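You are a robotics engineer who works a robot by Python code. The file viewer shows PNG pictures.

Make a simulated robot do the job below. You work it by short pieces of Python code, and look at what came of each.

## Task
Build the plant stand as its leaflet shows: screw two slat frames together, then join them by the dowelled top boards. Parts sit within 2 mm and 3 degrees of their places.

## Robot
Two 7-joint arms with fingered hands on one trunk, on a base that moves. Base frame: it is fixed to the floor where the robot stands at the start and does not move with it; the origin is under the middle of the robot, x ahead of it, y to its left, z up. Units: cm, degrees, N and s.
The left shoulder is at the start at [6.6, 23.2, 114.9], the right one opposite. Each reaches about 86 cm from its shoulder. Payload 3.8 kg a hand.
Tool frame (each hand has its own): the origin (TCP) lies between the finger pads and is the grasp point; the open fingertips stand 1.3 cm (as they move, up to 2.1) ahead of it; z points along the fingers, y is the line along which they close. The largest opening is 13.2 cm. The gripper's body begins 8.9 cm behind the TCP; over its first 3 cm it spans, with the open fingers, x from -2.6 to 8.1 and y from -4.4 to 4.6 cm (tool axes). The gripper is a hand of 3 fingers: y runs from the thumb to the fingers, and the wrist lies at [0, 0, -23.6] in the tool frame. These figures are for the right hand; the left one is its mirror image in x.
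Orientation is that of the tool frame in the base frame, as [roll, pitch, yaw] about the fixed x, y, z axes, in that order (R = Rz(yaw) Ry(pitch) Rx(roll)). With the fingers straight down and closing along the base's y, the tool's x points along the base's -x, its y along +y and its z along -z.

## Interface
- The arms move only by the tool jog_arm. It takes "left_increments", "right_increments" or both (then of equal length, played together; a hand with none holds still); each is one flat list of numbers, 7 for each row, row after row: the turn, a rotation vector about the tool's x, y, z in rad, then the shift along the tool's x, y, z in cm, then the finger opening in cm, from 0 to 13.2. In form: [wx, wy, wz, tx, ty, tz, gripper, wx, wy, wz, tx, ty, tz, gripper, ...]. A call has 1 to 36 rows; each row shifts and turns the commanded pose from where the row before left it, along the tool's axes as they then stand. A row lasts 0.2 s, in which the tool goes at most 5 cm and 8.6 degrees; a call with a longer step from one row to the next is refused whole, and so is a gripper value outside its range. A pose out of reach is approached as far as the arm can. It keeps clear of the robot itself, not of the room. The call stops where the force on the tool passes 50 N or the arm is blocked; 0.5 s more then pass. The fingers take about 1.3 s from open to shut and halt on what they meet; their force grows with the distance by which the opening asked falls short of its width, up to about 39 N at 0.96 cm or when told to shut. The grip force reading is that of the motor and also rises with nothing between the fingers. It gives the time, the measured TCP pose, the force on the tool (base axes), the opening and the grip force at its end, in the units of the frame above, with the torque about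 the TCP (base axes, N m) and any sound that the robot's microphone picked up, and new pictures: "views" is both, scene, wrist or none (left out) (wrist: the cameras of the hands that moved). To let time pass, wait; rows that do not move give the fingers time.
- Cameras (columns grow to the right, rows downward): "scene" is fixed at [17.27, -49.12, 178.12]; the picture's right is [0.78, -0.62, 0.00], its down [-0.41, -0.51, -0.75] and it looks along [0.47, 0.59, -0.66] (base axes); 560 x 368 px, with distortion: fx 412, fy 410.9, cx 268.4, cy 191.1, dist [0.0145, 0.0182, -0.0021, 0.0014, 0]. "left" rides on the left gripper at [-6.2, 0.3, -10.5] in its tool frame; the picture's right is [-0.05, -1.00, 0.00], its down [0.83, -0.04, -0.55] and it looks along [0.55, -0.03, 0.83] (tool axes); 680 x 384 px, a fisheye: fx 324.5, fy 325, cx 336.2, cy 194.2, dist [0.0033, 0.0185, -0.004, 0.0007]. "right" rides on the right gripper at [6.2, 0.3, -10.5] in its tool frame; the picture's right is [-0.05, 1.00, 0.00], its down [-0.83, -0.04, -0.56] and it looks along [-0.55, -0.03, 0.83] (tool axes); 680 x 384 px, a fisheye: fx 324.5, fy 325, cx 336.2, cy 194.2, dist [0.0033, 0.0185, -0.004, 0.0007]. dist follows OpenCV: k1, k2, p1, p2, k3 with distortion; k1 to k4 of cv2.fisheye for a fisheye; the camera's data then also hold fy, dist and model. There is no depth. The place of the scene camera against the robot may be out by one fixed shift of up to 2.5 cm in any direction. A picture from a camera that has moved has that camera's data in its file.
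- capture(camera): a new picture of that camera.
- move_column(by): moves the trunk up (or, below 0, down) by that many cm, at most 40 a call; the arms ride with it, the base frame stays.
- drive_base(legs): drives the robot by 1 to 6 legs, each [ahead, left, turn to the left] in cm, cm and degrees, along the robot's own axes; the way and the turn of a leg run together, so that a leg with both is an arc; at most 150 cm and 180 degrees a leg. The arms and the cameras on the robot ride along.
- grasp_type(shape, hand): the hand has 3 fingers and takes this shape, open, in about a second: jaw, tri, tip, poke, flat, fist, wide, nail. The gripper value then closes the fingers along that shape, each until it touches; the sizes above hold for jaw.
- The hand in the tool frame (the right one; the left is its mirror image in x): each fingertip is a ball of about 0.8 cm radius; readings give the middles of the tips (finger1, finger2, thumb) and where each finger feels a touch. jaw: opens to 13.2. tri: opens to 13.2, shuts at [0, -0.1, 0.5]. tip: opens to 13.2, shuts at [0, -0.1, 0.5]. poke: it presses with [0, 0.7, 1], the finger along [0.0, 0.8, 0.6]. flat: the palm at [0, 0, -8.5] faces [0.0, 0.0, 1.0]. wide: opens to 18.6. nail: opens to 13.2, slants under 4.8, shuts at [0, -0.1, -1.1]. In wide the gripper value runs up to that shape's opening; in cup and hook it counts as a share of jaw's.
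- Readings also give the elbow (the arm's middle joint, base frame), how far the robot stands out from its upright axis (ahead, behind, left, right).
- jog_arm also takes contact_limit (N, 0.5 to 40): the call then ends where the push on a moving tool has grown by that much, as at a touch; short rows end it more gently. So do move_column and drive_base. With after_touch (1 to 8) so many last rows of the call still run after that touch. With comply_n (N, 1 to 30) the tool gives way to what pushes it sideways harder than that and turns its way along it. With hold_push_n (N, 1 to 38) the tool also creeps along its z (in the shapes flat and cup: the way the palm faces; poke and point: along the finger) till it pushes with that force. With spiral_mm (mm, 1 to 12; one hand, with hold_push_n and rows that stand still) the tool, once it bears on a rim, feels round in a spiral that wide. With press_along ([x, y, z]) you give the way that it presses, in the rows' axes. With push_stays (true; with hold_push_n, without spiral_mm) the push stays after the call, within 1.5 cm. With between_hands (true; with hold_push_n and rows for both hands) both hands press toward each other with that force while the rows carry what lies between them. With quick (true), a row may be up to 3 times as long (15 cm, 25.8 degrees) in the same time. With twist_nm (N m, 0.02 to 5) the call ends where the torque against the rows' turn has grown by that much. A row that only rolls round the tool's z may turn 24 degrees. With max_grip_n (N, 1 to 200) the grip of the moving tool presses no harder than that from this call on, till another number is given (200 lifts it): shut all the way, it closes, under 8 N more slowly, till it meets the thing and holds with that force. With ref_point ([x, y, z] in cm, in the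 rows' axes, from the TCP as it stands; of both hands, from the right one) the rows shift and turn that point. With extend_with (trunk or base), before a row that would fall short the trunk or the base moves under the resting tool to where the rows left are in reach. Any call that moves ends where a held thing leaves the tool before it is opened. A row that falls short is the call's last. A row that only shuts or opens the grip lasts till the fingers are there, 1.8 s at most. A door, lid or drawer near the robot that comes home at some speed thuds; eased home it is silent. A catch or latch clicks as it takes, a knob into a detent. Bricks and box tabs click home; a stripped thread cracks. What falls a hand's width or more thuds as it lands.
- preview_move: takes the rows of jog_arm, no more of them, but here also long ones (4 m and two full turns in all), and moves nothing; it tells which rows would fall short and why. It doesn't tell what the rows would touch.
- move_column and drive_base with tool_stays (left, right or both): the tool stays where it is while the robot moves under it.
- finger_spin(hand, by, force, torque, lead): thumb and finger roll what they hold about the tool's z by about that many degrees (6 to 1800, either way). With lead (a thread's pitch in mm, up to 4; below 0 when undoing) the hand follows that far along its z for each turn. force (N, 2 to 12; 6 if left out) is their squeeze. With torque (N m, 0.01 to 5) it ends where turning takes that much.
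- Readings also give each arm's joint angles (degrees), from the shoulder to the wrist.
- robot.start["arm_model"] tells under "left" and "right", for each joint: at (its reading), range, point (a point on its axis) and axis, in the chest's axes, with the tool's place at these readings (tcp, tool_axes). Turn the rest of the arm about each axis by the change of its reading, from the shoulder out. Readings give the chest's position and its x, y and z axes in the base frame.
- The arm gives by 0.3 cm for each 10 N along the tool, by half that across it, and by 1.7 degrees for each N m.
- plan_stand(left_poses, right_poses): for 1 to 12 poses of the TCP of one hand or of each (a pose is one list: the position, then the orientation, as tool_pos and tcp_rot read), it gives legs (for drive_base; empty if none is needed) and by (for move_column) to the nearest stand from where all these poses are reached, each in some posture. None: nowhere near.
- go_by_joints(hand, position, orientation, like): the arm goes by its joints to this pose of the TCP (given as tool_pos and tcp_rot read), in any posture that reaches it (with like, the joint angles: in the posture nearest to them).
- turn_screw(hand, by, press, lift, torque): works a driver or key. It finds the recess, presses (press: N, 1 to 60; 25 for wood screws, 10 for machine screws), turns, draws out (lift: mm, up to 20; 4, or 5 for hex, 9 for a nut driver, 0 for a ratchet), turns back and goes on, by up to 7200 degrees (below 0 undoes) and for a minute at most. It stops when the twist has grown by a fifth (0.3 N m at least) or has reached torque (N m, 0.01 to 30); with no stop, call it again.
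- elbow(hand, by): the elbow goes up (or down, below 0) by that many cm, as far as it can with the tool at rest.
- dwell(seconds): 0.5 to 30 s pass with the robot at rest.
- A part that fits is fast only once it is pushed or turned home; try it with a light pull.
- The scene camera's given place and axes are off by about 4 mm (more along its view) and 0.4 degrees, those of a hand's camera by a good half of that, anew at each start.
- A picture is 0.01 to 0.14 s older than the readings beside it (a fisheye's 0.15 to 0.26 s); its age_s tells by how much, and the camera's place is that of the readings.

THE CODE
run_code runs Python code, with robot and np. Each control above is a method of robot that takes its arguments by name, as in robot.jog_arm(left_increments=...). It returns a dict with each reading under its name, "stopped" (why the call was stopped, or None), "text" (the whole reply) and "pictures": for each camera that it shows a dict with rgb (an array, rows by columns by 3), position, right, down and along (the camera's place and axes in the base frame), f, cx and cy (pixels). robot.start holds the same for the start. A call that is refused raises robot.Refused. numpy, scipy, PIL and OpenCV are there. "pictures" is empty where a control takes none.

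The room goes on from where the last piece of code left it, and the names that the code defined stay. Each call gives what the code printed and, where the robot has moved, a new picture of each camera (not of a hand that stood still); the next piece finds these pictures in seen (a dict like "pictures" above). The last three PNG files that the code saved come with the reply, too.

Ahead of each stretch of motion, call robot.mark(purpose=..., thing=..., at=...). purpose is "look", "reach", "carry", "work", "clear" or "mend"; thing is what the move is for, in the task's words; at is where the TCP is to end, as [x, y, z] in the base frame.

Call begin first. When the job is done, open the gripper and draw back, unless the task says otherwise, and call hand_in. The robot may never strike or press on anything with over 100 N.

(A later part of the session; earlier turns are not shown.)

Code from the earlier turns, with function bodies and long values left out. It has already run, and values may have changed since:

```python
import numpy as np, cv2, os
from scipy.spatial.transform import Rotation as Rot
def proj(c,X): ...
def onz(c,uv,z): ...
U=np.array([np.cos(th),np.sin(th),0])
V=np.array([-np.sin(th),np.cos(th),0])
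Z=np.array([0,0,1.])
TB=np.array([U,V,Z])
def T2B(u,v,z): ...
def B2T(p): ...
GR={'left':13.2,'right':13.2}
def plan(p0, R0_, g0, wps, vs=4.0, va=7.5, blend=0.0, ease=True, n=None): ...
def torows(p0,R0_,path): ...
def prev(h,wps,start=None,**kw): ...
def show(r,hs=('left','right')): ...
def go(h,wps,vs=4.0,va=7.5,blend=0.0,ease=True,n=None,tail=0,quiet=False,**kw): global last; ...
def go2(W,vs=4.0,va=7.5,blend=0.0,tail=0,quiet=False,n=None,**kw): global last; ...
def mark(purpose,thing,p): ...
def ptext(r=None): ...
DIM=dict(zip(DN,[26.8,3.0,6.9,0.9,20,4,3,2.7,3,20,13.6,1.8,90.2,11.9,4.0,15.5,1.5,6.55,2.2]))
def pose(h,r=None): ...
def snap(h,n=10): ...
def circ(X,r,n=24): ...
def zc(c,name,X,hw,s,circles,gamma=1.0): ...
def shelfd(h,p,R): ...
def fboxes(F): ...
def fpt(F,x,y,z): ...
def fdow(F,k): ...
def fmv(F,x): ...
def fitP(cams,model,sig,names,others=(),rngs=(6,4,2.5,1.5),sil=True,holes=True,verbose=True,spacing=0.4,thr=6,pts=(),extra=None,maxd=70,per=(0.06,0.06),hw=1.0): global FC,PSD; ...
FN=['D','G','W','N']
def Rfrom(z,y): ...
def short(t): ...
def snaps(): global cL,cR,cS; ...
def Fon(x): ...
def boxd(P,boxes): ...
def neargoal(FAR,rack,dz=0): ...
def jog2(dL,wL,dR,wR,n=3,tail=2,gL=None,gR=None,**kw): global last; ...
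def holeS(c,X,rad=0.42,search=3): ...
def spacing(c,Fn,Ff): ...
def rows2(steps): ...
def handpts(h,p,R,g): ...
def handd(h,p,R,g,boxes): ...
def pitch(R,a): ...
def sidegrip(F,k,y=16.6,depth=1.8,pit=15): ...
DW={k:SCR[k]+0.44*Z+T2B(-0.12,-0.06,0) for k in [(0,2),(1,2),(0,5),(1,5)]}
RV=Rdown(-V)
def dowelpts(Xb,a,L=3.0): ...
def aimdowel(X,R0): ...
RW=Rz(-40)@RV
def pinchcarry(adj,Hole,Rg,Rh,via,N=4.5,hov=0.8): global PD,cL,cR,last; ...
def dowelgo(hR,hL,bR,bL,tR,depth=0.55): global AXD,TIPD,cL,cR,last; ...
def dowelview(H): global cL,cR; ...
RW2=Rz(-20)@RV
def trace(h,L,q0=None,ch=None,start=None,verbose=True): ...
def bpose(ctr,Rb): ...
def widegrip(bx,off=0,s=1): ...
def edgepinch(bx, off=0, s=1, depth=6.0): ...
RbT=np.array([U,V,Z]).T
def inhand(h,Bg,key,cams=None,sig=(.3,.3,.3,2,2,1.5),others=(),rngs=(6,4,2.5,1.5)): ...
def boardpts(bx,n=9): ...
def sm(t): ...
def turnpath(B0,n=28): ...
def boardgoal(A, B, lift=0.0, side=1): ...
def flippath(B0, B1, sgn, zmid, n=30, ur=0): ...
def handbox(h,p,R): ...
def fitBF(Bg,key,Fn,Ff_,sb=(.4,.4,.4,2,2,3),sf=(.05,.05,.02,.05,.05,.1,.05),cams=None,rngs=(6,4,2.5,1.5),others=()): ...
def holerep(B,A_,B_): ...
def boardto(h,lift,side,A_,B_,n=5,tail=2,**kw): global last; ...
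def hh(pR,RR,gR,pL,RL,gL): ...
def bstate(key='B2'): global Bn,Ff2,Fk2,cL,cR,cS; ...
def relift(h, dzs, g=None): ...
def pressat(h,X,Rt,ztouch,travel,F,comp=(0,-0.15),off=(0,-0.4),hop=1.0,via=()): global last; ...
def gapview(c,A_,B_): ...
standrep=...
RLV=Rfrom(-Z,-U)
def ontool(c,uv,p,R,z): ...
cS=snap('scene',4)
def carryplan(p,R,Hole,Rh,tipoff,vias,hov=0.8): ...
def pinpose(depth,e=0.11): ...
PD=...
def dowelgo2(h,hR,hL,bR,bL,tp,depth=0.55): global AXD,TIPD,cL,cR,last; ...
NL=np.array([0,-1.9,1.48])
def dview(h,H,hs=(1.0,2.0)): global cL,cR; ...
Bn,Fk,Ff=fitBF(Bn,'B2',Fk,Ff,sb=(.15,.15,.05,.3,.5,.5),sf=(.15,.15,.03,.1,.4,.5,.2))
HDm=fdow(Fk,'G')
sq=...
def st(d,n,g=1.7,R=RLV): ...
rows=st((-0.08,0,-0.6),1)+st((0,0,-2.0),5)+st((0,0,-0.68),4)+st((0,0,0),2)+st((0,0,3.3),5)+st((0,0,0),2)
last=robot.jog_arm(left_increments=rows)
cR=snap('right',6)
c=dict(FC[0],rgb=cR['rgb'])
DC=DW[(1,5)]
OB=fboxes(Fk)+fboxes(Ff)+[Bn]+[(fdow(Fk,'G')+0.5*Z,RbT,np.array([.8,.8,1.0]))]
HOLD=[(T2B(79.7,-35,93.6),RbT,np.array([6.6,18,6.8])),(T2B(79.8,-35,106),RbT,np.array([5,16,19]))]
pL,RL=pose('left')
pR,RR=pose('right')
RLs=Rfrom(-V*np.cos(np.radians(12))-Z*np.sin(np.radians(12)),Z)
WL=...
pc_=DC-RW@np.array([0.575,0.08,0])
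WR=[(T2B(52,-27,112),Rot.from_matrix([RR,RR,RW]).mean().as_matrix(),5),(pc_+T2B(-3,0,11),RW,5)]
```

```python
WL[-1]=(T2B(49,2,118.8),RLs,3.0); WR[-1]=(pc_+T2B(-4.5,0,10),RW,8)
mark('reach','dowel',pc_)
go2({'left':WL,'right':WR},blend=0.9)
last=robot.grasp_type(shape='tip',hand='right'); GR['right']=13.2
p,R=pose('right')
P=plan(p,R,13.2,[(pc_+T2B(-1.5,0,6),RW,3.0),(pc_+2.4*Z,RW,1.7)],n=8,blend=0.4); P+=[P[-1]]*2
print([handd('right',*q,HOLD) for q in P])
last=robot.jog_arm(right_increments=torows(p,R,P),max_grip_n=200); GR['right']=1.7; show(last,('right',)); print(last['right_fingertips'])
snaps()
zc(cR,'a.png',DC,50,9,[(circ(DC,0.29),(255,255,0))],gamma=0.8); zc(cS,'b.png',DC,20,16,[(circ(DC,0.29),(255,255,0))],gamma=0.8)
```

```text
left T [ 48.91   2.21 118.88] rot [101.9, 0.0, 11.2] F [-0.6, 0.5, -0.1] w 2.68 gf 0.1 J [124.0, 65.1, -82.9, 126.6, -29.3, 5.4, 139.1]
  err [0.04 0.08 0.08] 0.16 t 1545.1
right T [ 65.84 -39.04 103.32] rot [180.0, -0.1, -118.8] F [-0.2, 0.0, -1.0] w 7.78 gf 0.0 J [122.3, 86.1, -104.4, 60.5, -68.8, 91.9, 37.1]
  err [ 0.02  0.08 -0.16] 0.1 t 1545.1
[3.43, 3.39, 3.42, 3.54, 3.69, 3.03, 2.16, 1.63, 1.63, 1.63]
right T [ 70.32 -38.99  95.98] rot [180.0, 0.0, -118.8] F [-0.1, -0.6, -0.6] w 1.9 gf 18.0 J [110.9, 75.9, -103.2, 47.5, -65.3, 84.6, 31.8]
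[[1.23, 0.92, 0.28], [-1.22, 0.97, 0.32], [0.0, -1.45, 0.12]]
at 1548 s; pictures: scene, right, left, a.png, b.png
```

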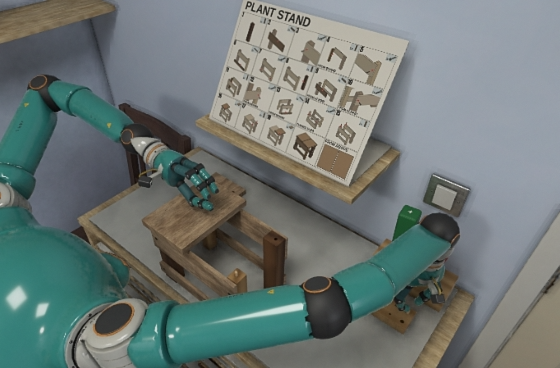

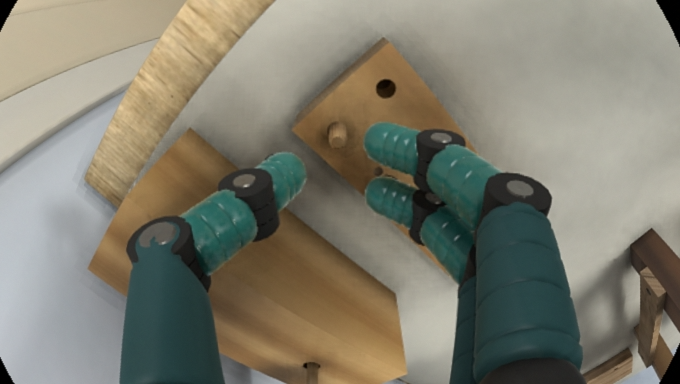

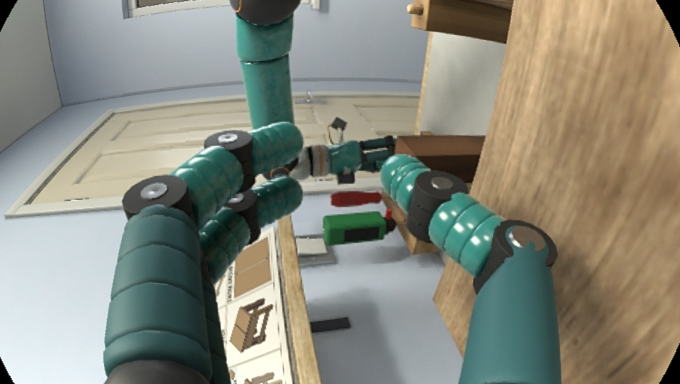

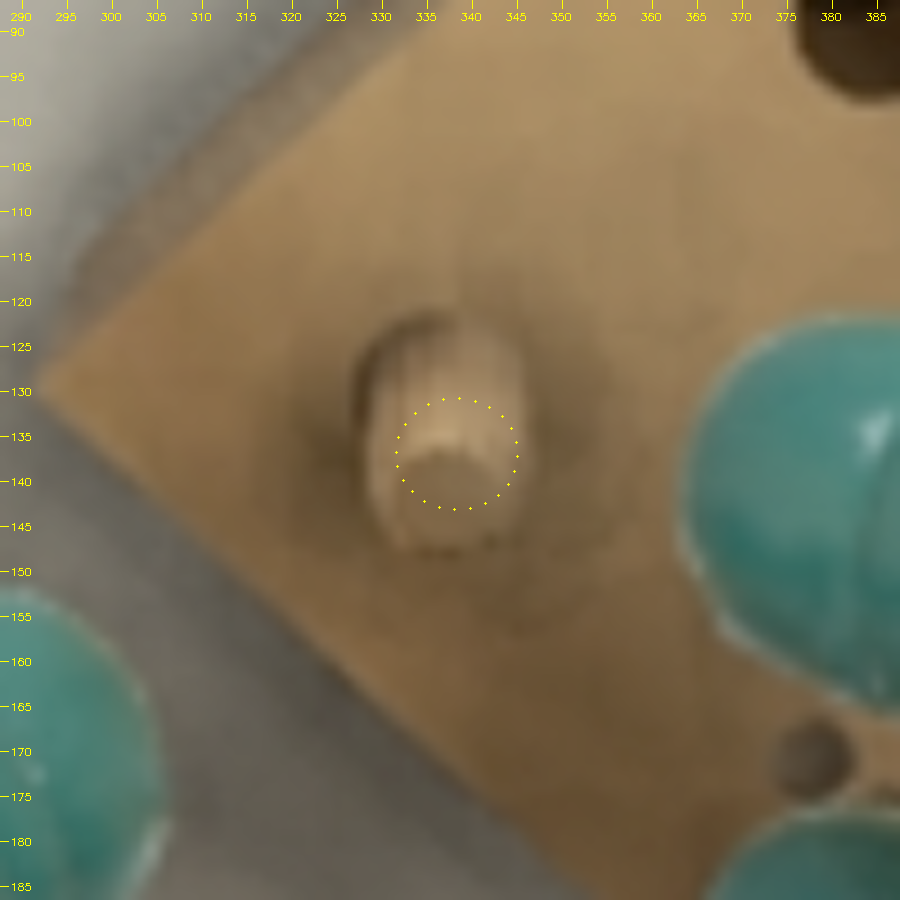

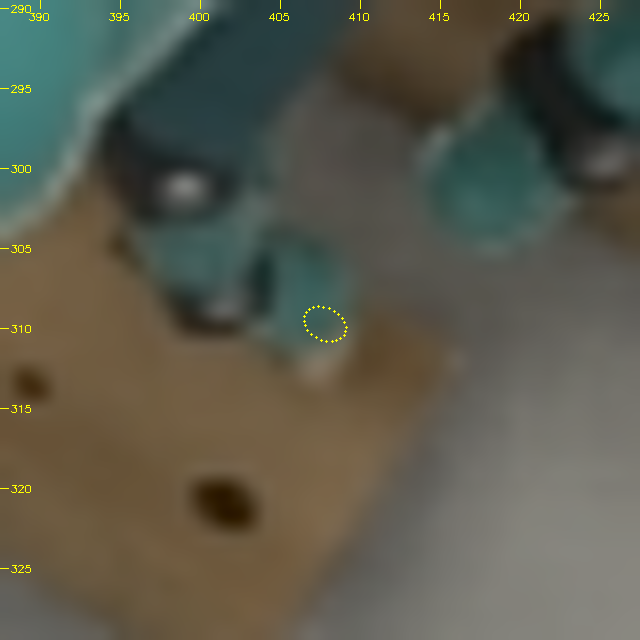

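```python
DC=np.ravel(onz(cR,[(337.0,142.2)],93.57)); print(B2T(DC))
pc_=DC-RW@np.array([0.6,-0.02,-0.03])
pL,RL=pose('left'); p,R=pose('right')
PR=plan(p,R,1.7,[(pc_+1.6*Z,RW,1.35),(pc_,RW,1.35)],vs=0.7,blend=0.3); PR+=[PR[-1]]*2
PL=plan(pL,RL,3.0,[(pL+2.2*U,RL,3.0)],n=len(PR))
last=robot.jog_arm(right_increments=torows(p,R,PR),left_increments=torows(pL,RL,PL)); GR['right']=1.35; show(last); print(last['right_fingertips'],last.get('right_touch'))
cR=snap('right',4); cL=snap('left',4); p,R=pose('right'); HC_=fdow(Ff,'D')
want=p+R@np.array([0.6,-0.02,0.0])
zc(cR,'a.png',want,45,10,[(circ(want,0.29),(255,255,0))],gamma=0.8); zc(cL,'b.png',HC_,40,10,[(circ(HC_,0.41),(255,0,0))],gamma=0.7)
```

```text
[ 70.09 -39.29  93.57]
left T [ 51.16   2.08 118.72] rot [102.0, 0.0, 11.1] F [-0.3, -0.4, 0.0] w 2.68 gf 0.0 J [120.5, 63.8, -80.0, 122.1, -29.0, 9.4, 136.9]
right T [ 70.55 -38.87  93.55] rot [180.0, 0.0, -118.8] F [-0.7, -0.1, 1.3] w 1.39 gf 0.1 J [108.2, 75.2, -102.9, 47.9, -64.8, 81.8, 32.2]
[[1.22, 1.43, 0.5], [-1.17, 1.51, 0.42], [0.01, -1.65, 0.43]] [[1.14, 1.38, 1.39], None, [0.44, -1.81, 1.4]]
at 1551 s; pictures: scene, right, left, a.png, b.png
```

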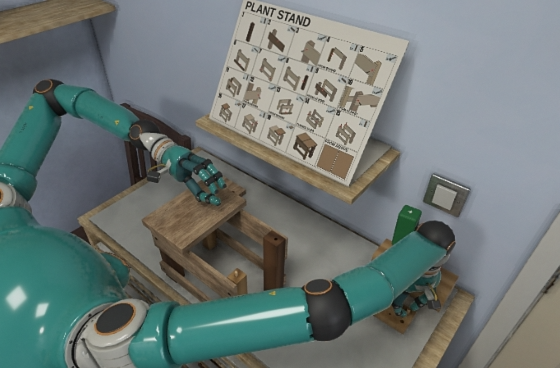

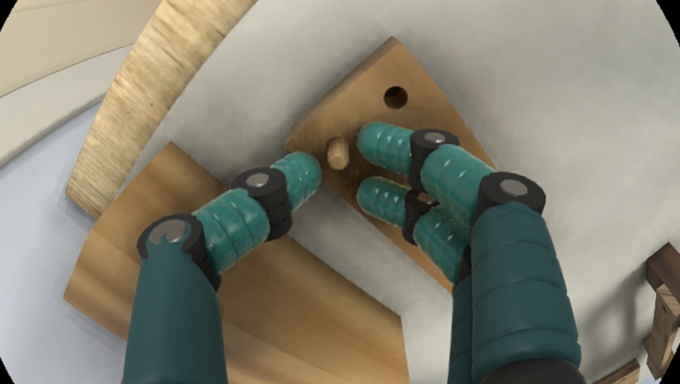

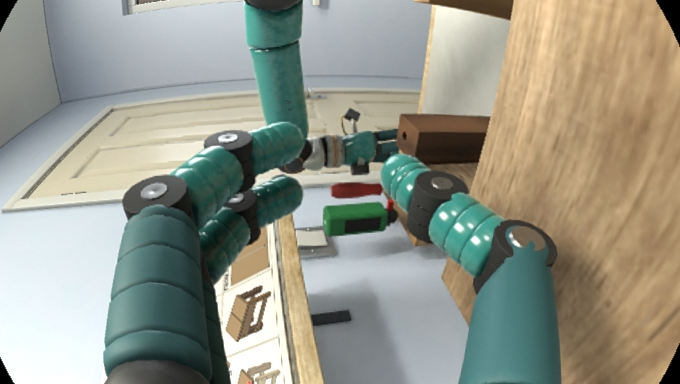

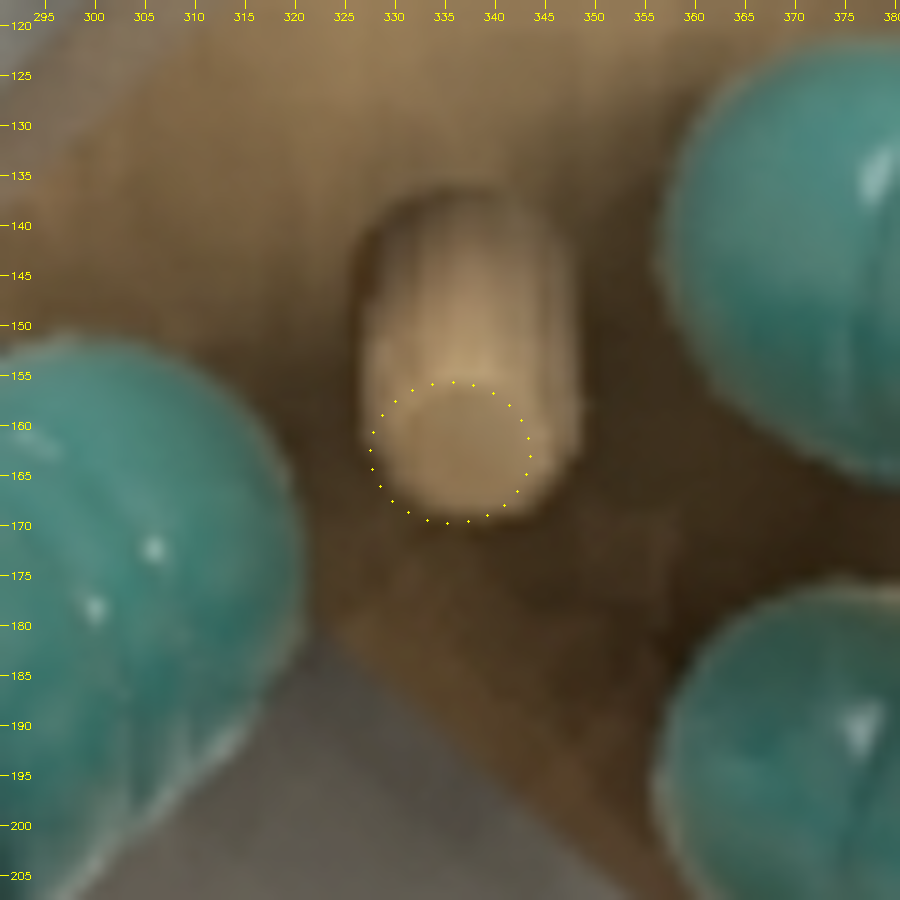

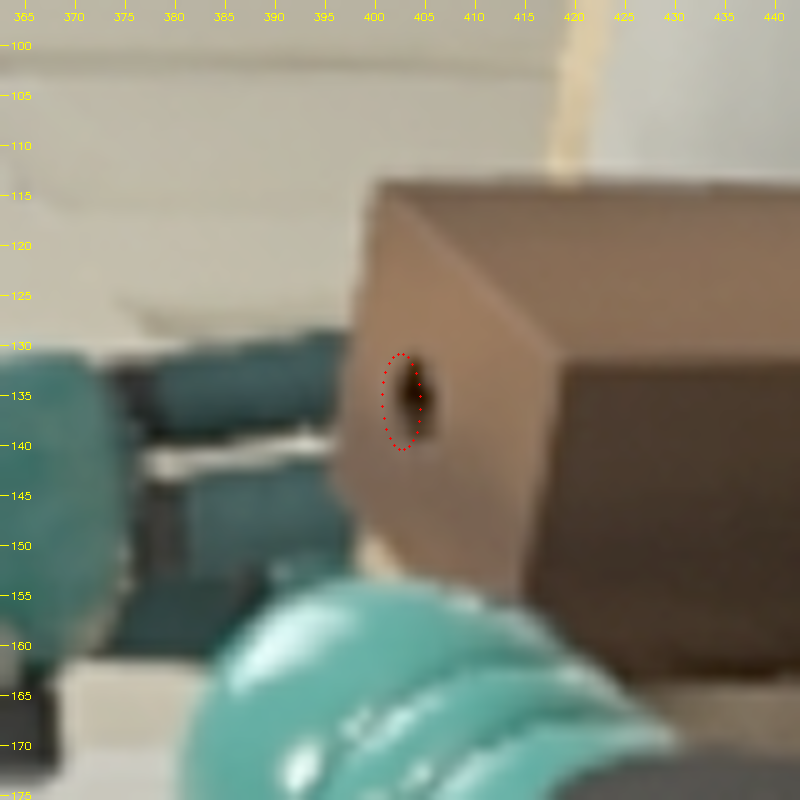

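```python
via=[(T2B(63,-37,102),RW2,0),(T2B(56,-23,116.5),RV,0)]
Hoff=HC_-0.5*V
ph_=Hoff+0.8*Z-RV@np.array([0.54,0.08,2.9])
P=plan(p+2.3*Z,R,0,via+[(ph_+2.5*Z,RV,0),(ph_,RV,0)],4.4,7.5,1.0)
print(min(shelfd('right',a,b) for a,b,g in P),[round(boxd(a+b@np.array([.55,0,3]),OB),1) for a,b,g in P],min(handd('right',*q,OB+HOLD) for q in P),min(hh(*q,*pose('left'),3) for q in P))
ok=pinchcarry((0,0.05,-0.07),Hoff,RW,RV,via,hov=0.85)
if ok:
    Xt=PD[0]+PD[1]@np.array([0.54,0.08,2.95])
    zc(cR,'a.png',Xt+0.8*Z,40,12,[(circ(HC_,0.41),(255,0,0))]+dowelpts(Xt,Z),gamma=0.7); zc(cL,'b.png',Xt+0.6*Z,26,17,[(circ(HC_,0.41),(255,0,0))]+dowelpts(Xt,Z),gamma=0.8)
```

```text
5.497875442249207 [28.4, 27.2, 25.8, 23.8, 21.1, 18.2, 15.5, 12.8, 9.9, 6.6, 3.5, 2.3, 0.7] 2.39 8.19
1551.4 closed 2.0 [[1.27, 0.83, 0.63], [-1.16, 0.7, 0.57], [-0.01, -0.87, 0.59]] [[1.03, 0.57, 1.07], None, [0.43, -0.36, 0.49]] [-0.6, -0.5, 0.4]
1555.2 None 4.3 [[1.17, 0.88, 0.45], [-1.14, 0.4, 0.42], [0.01, -0.81, 0.36]] [[0.8, 0.35, 0.51], None, [0.33, -0.34, 0.48]]
at 1555 s; pictures: scene, right, a.png, b.png
```

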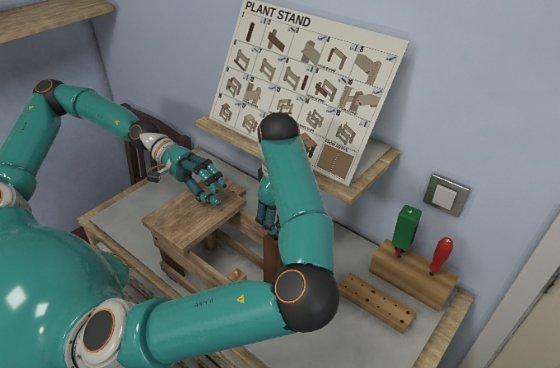

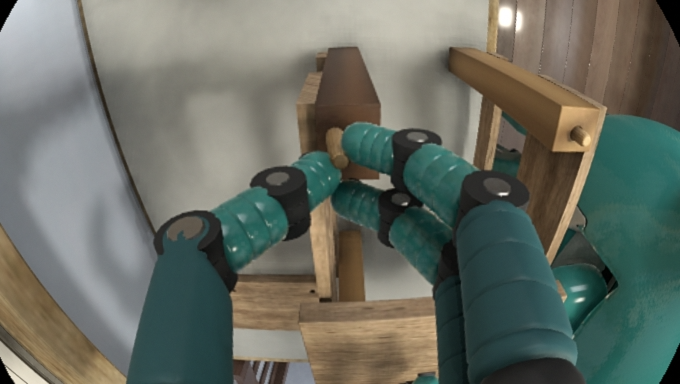

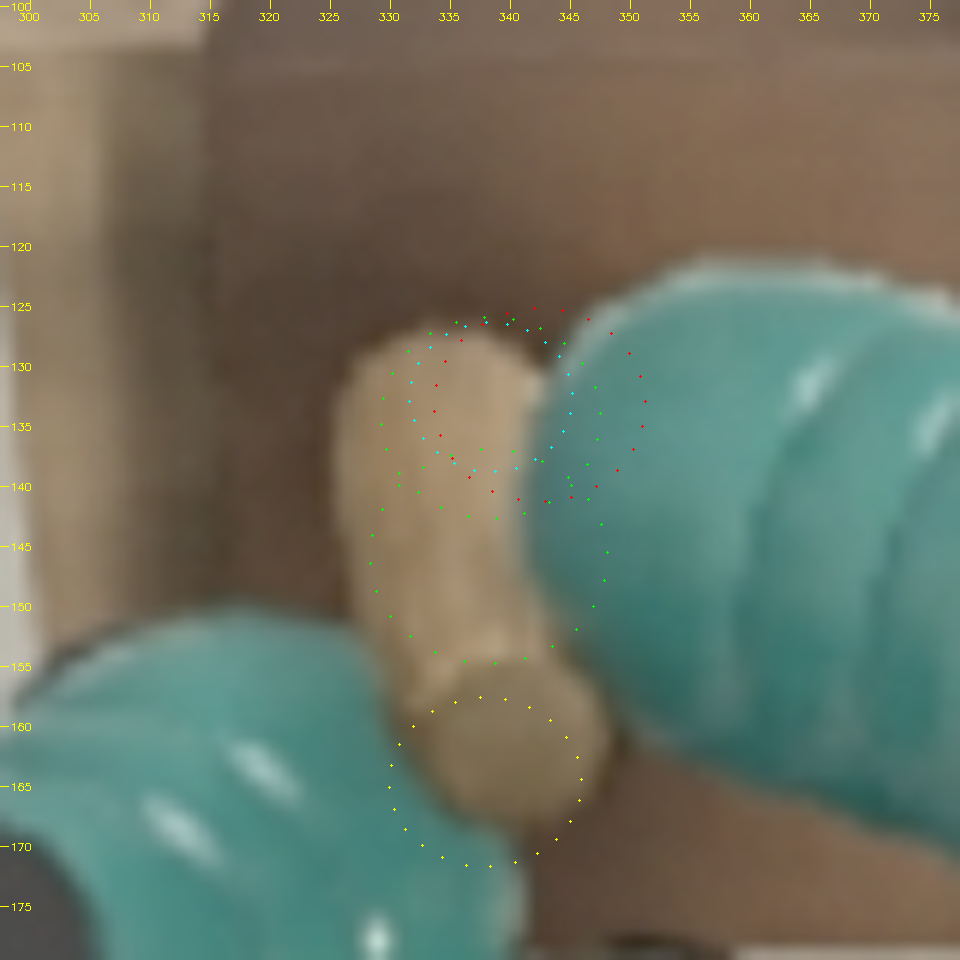

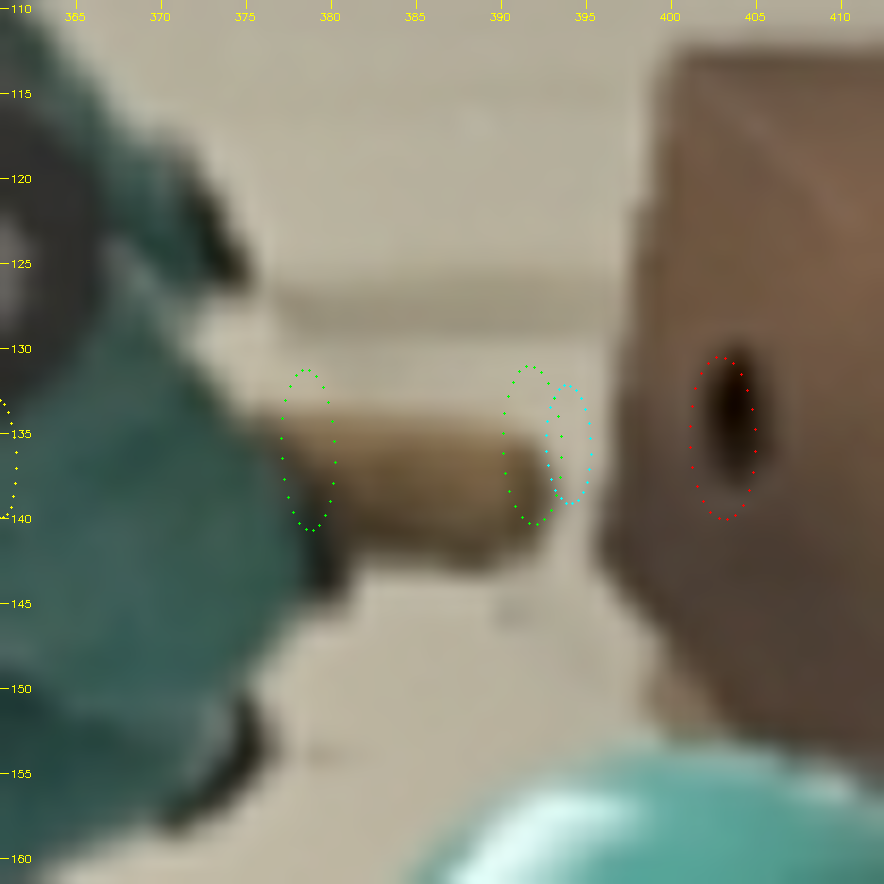

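```python
legb=fboxes(Ff)
x=fitP([cR],lambda x:fboxes(fmv(Ff,np.r_[x,0])),[.2,.2,.05,.1,.3,.3],FN,others=[],rngs=(7,4,2.5),per=(1e-3,0.02),sil=False,holes=False,maxd=24)
Ft=fmv(Ff,np.r_[x,0]); hR=proj(FC[0],fdow(Ft,'D'))[0]; print(hR,B2T(fdow(Ft,'D')))
assert np.linalg.norm(hR-(342.5,133))<7
Xh=dowelgo2('right',tuple(hR),(403.9,134.1),(334.7,133.0),(391.8,139.1),(339.7,161.2))
```

```text
fit [] holes []
 x [0. 0. 0. 0. 0. 0.] sd [0.2  0.2  0.05 0.1  0.3  0.3 ] cam [0. 0. 0. 0. 0. 0.]
[342.5  133.33] [ 55.59 -11.33 110.13]
hole [ 55.53 -11.33 110.06] [0.06, 0.06] tip [ 55.99 -11.68 110.96] [0.08, 0.08] axis [-0.11 -0.06  0.99]
1556.8 None [-0.3, 0.6, 2.7] [-0.3, 0.51, 3.23] 4.1 [[1.17, 0.88, 0.45], [-1.14, 0.4, 0.42], [0.01, -0.81, 0.36]] [[0.85, 0.39, 0.46], None, [0.39, -0.19, 0.46]]
at 1557 s; pictures: scene, right, a.png, b.png
```

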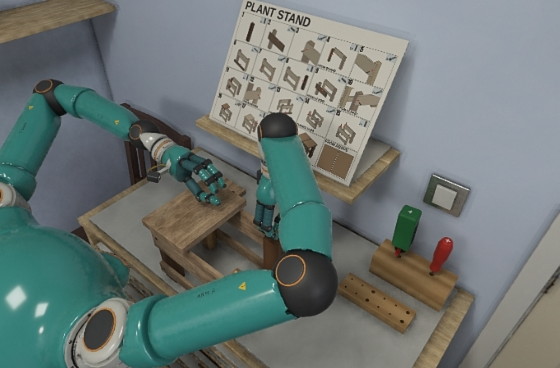

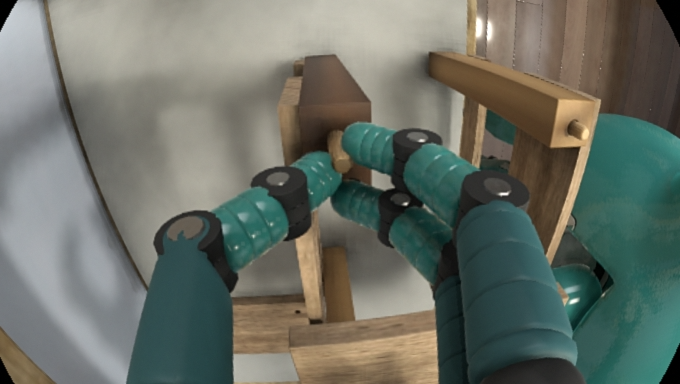

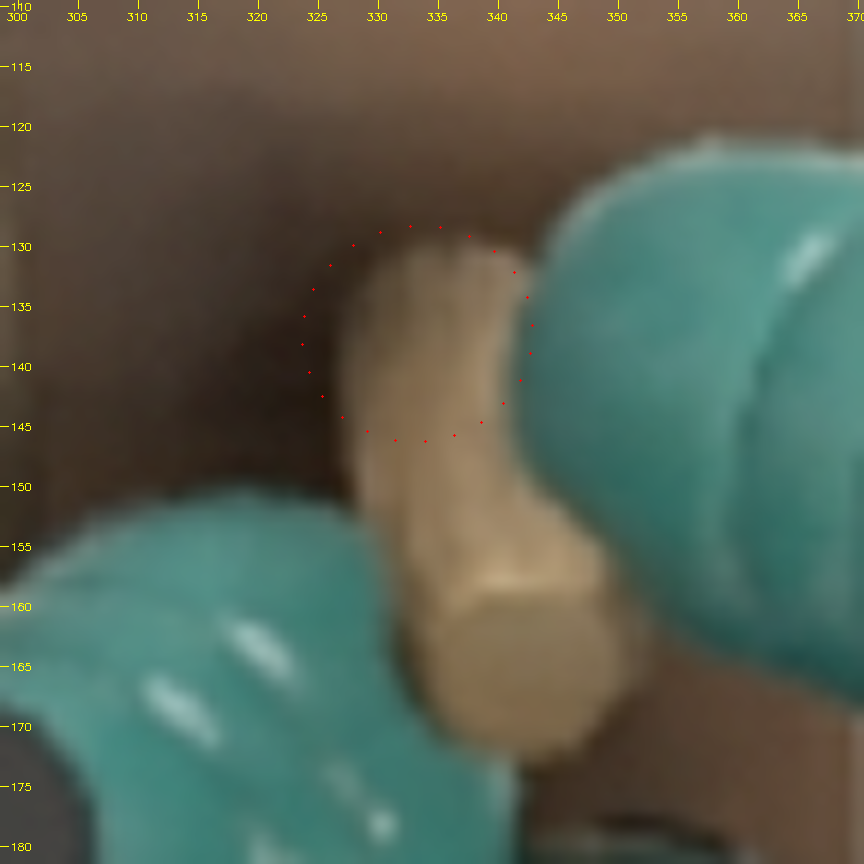

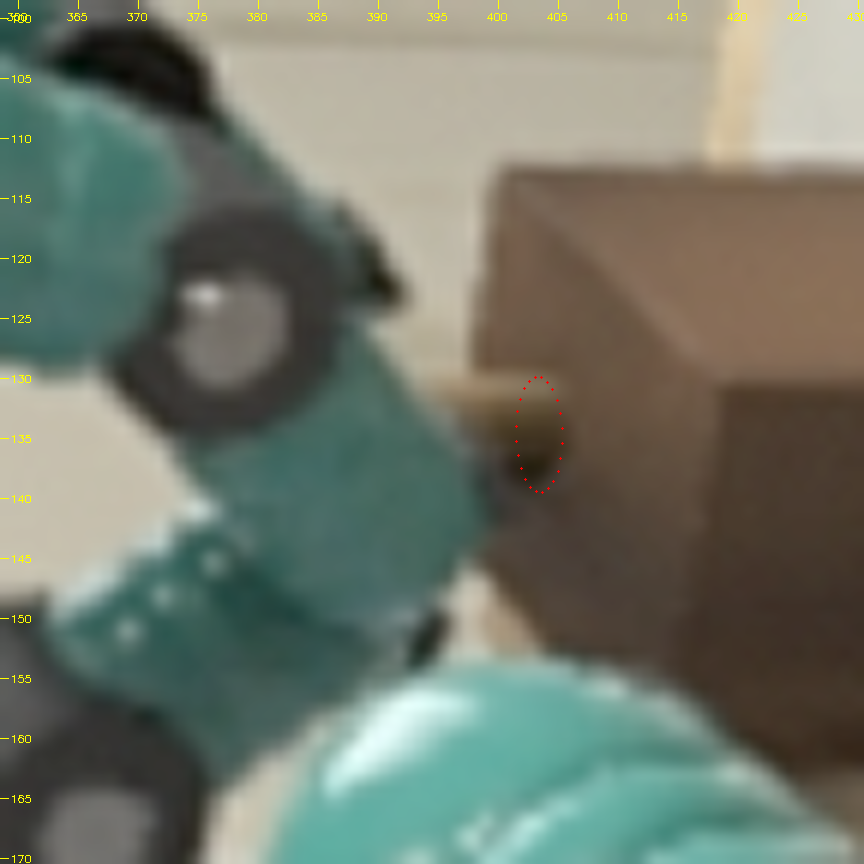

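```python
HC_=T2B(55.44,-11.33,110.13)
pp=HC_+(2.65+0.45)*Z-RV@NL
mark('work','dowel',pp-2*Z)
last=robot.jog_arm(right_increments=[0,0,0,0,0,0,1.7],max_grip_n=200); GR['right']=1.7
p,R=pose('right')
W=[(p+1.9*Z,R,1.7),(pp,RV,1.7)]
go('right',W,vs=1.0,va=5,blend=0.5,tail=2); print(last['right_fingertips'])
dview('right',HC_)
```

```text
right T [ 53.54 -11.58 114.64] rot [179.8, 0.1, -78.7] F [0.5, 0.2, 0.1] w 1.69 gf 0.2 J [140.0, 85.4, -88.7, 107.7, -57.3, 102.1, 53.5]
  err [-0.06 -0.13 -0.05] 0.31 t 1560.2
[[1.2, 1.7, 0.55], [-1.14, 1.55, 0.46], [-0.01, -1.61, 0.41]]
at 1560 s; pictures: scene, right, a.png, b.png
```

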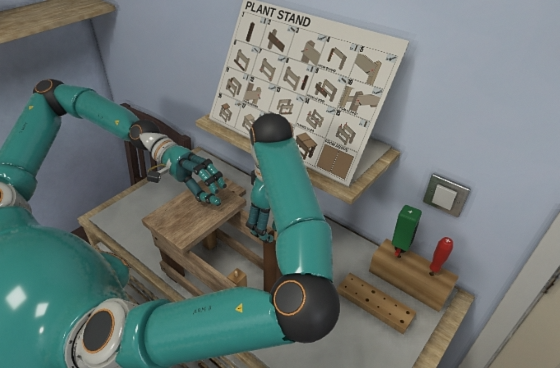

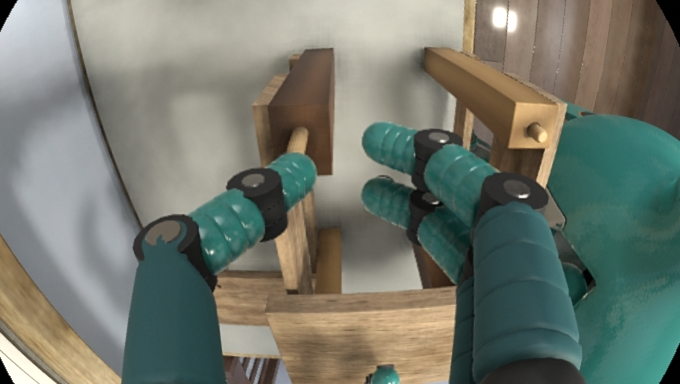

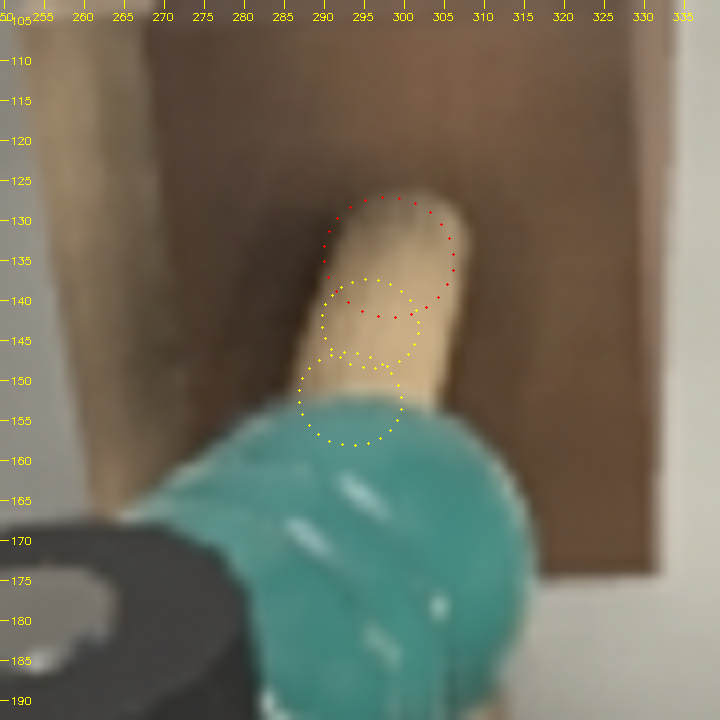

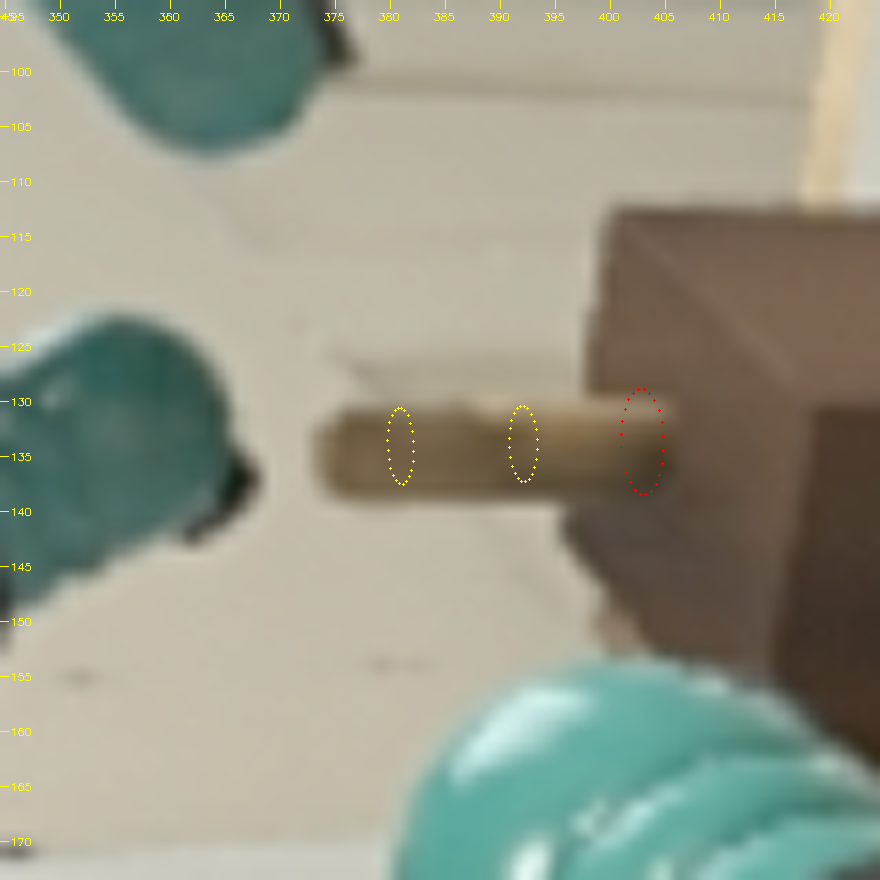

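```python
rows=st((-0.03,0.1,-0.5),2,R=RV)+st((0,0,-2.05),8,R=RV)+st((0,0,0),2,R=RV)
last=robot.jog_arm(right_increments=rows,contact_limit=28); show(last,('right',)); print(last['right_fingertips'],last.get('right_mean force')); ptext()
dview('right',HC_)
```

```text
right T [ 53.4  -11.28 113.27] rot [-178.9, 0.3, -78.8] F [0.4, -1.7, 23.5] w 1.63 gf 0.0 J [140.7, 86.5, -91.4, 110.6, -58.6, 98.6, 53.9]
[[1.2, 1.7, 0.55], [-1.14, 1.55, 0.46], [-0.03, -1.62, 0.39]] [0.92, -1.54, 22.75]
right_touch: [-, -, [0.06, -1.91, 1.35]]
stops so far: 2, the hardest at 83 N
at 1563 s; pictures: scene, right, a.png, b.png
```

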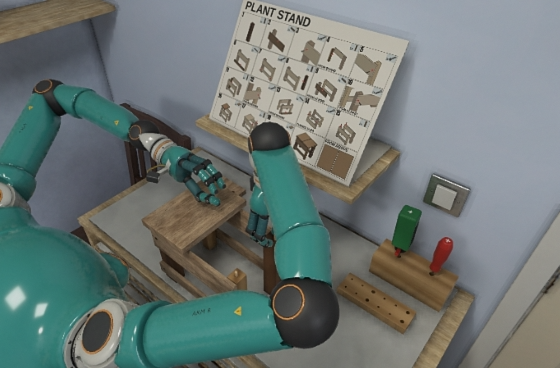

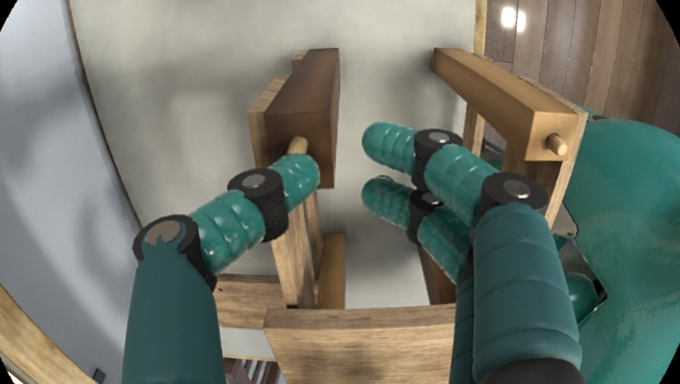

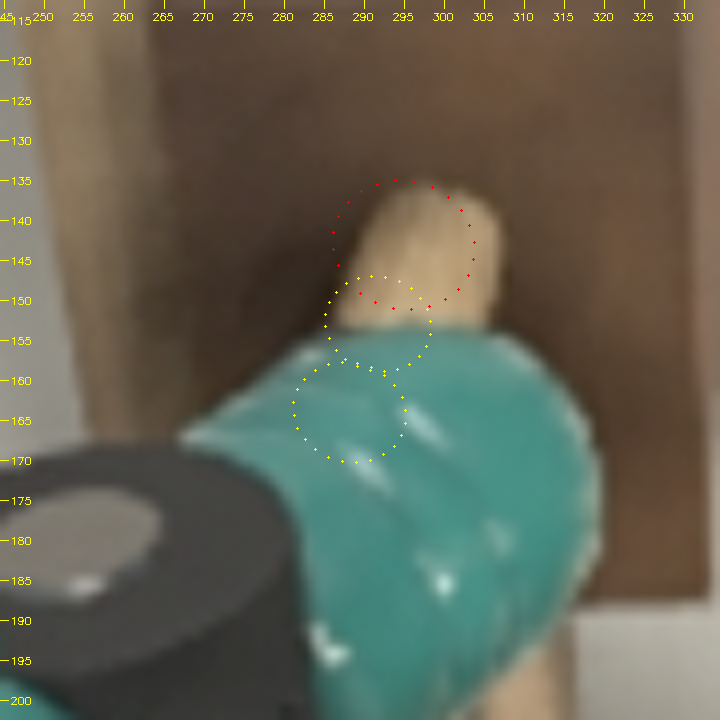

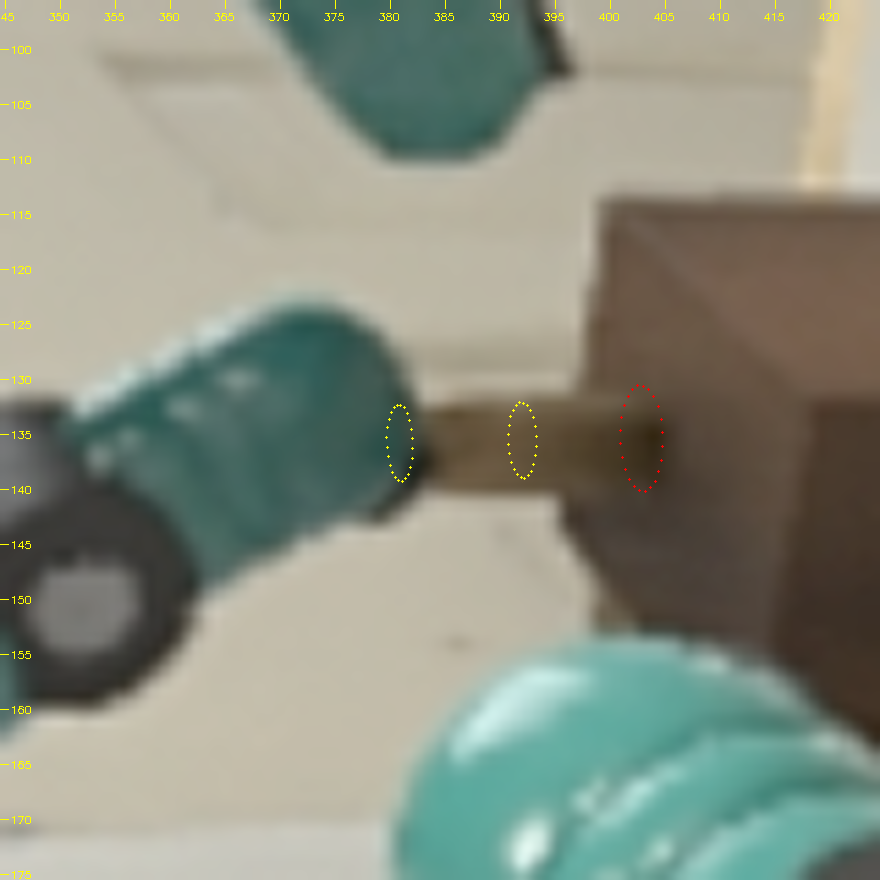

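```python
rows=st((-0.06,-0.03,-1.5),5,R=RV)+st((0,0,-0.68),4,R=RV)+st((0,0,0),2,R=RV)+st((0,0,3.6),5,R=RV)+st((0,0,0),2,R=RV)
last=robot.jog_arm(right_increments=rows); show(last,('right',)); print(last['right_fingertips'],last.get('right_mean force')); ptext()
snaps()
Bn,Fk,Ff=fitBF(Bn,'B2',Fk,Ff,sb=(.15,.15,.05,.3,.5,.5),sf=(.15,.15,.03,.1,.4,.5,.2)); standrep(Bn,Fk,Ff); HCm=fdow(Ff,'D')
sq=[fpt(Ff,-DIM['hs']+a,DIM['Ll'],b) for a in np.linspace(-1.53,2.44,12) for b in (-1.495,1.475)]+[fpt(Ff,-DIM['hs']+a,DIM['Ll'],b) for a in (-1.53,2.44) for b in np.linspace(-1.495,1.475,12)]
zc(dict(FC[1],rgb=cL['rgb']),'a.png',HCm+0.5*Z,28,16,[(np.array(sq),(255,0,255)),(circ(HCm,0.41),(255,0,0)),(circ(HCm+1.0*Z,0.29),(255,255,0))],gamma=0.7)
HDm=fdow(Fk,'G')
zc(dict(FC[0],rgb=cR['rgb']),'b.png',HDm+0.5*Z,28,16,[(circ(HDm,0.41),(255,0,0)),(circ(HDm+1.0*Z,0.29),(255,255,0))],gamma=0.7)
```

```text
right T [ 53.54 -11.39 113.52] rot [179.8, 0.1, -78.8] F [0.7, -0.8, 0.1] w 1.65 gf 0.0 J [140.0, 85.9, -90.1, 109.4, -57.8, 100.3, 53.7]
[[1.2, 1.7, 0.55], [-1.14, 1.55, 0.46], [-0.03, -1.87, 0.38]] [-0.02, -0.43, 0.2]
stops so far: 2, the hardest at 83 N
fit [('right', 460, 0.22, 0.91), ('left', 86, 0.19, 1.0), ('scene', 447, 0.16, 0.93)] holes []
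 x [ 0.03 -0.02  0.01 -0.04 -0.14  0.01 -0.03 -0.01 -0.02  0.02  0.01 -0.11  0.03 -0.04 -0.04 -0.01  0.01 -0.05  0.06  0.16] sd [0.04 0.04 0.03 0.19 0.11 0.12 0.04 0.04 0.02 0.08 0.09 0.07 0.11 0.04 0.04 0.02 0.08 0.06 0.06 0.12] cam [-0.04 -0.01  0.03  0.02  0.01 -0.02 -0.13 -0.01 -0.01  0.02 -0.05 -0.01 -0.01  0.    0.    0.   -0.01  0.  ]
ctr [ 49.39   7.66 110.99] rpy [-179.97   -0.01    0.22] hole-dowel near [ 0.03  0.16 -0.01] far [-0.01  0.06  0.05] spacing 13.03
feet [42.81  0.49 90.16]  fx [0.0, -1.0, -0.0] fy [0.002, -0.0, 1.0] fz [-1.0, -0.0, 0.002] rack 0.44
feet [55.68  0.5  90.13]  fx [0.014, 1.0, -0.002] fy [0.001, 0.002, 1.0] fz [1.0, -0.014, -0.001] rack -0.16
right [ 42.85 -11.47 110.12] [ 55.54 -11.32 110.12] 12.68
at 1568 s; pictures: scene, right, a.png, b.png
```

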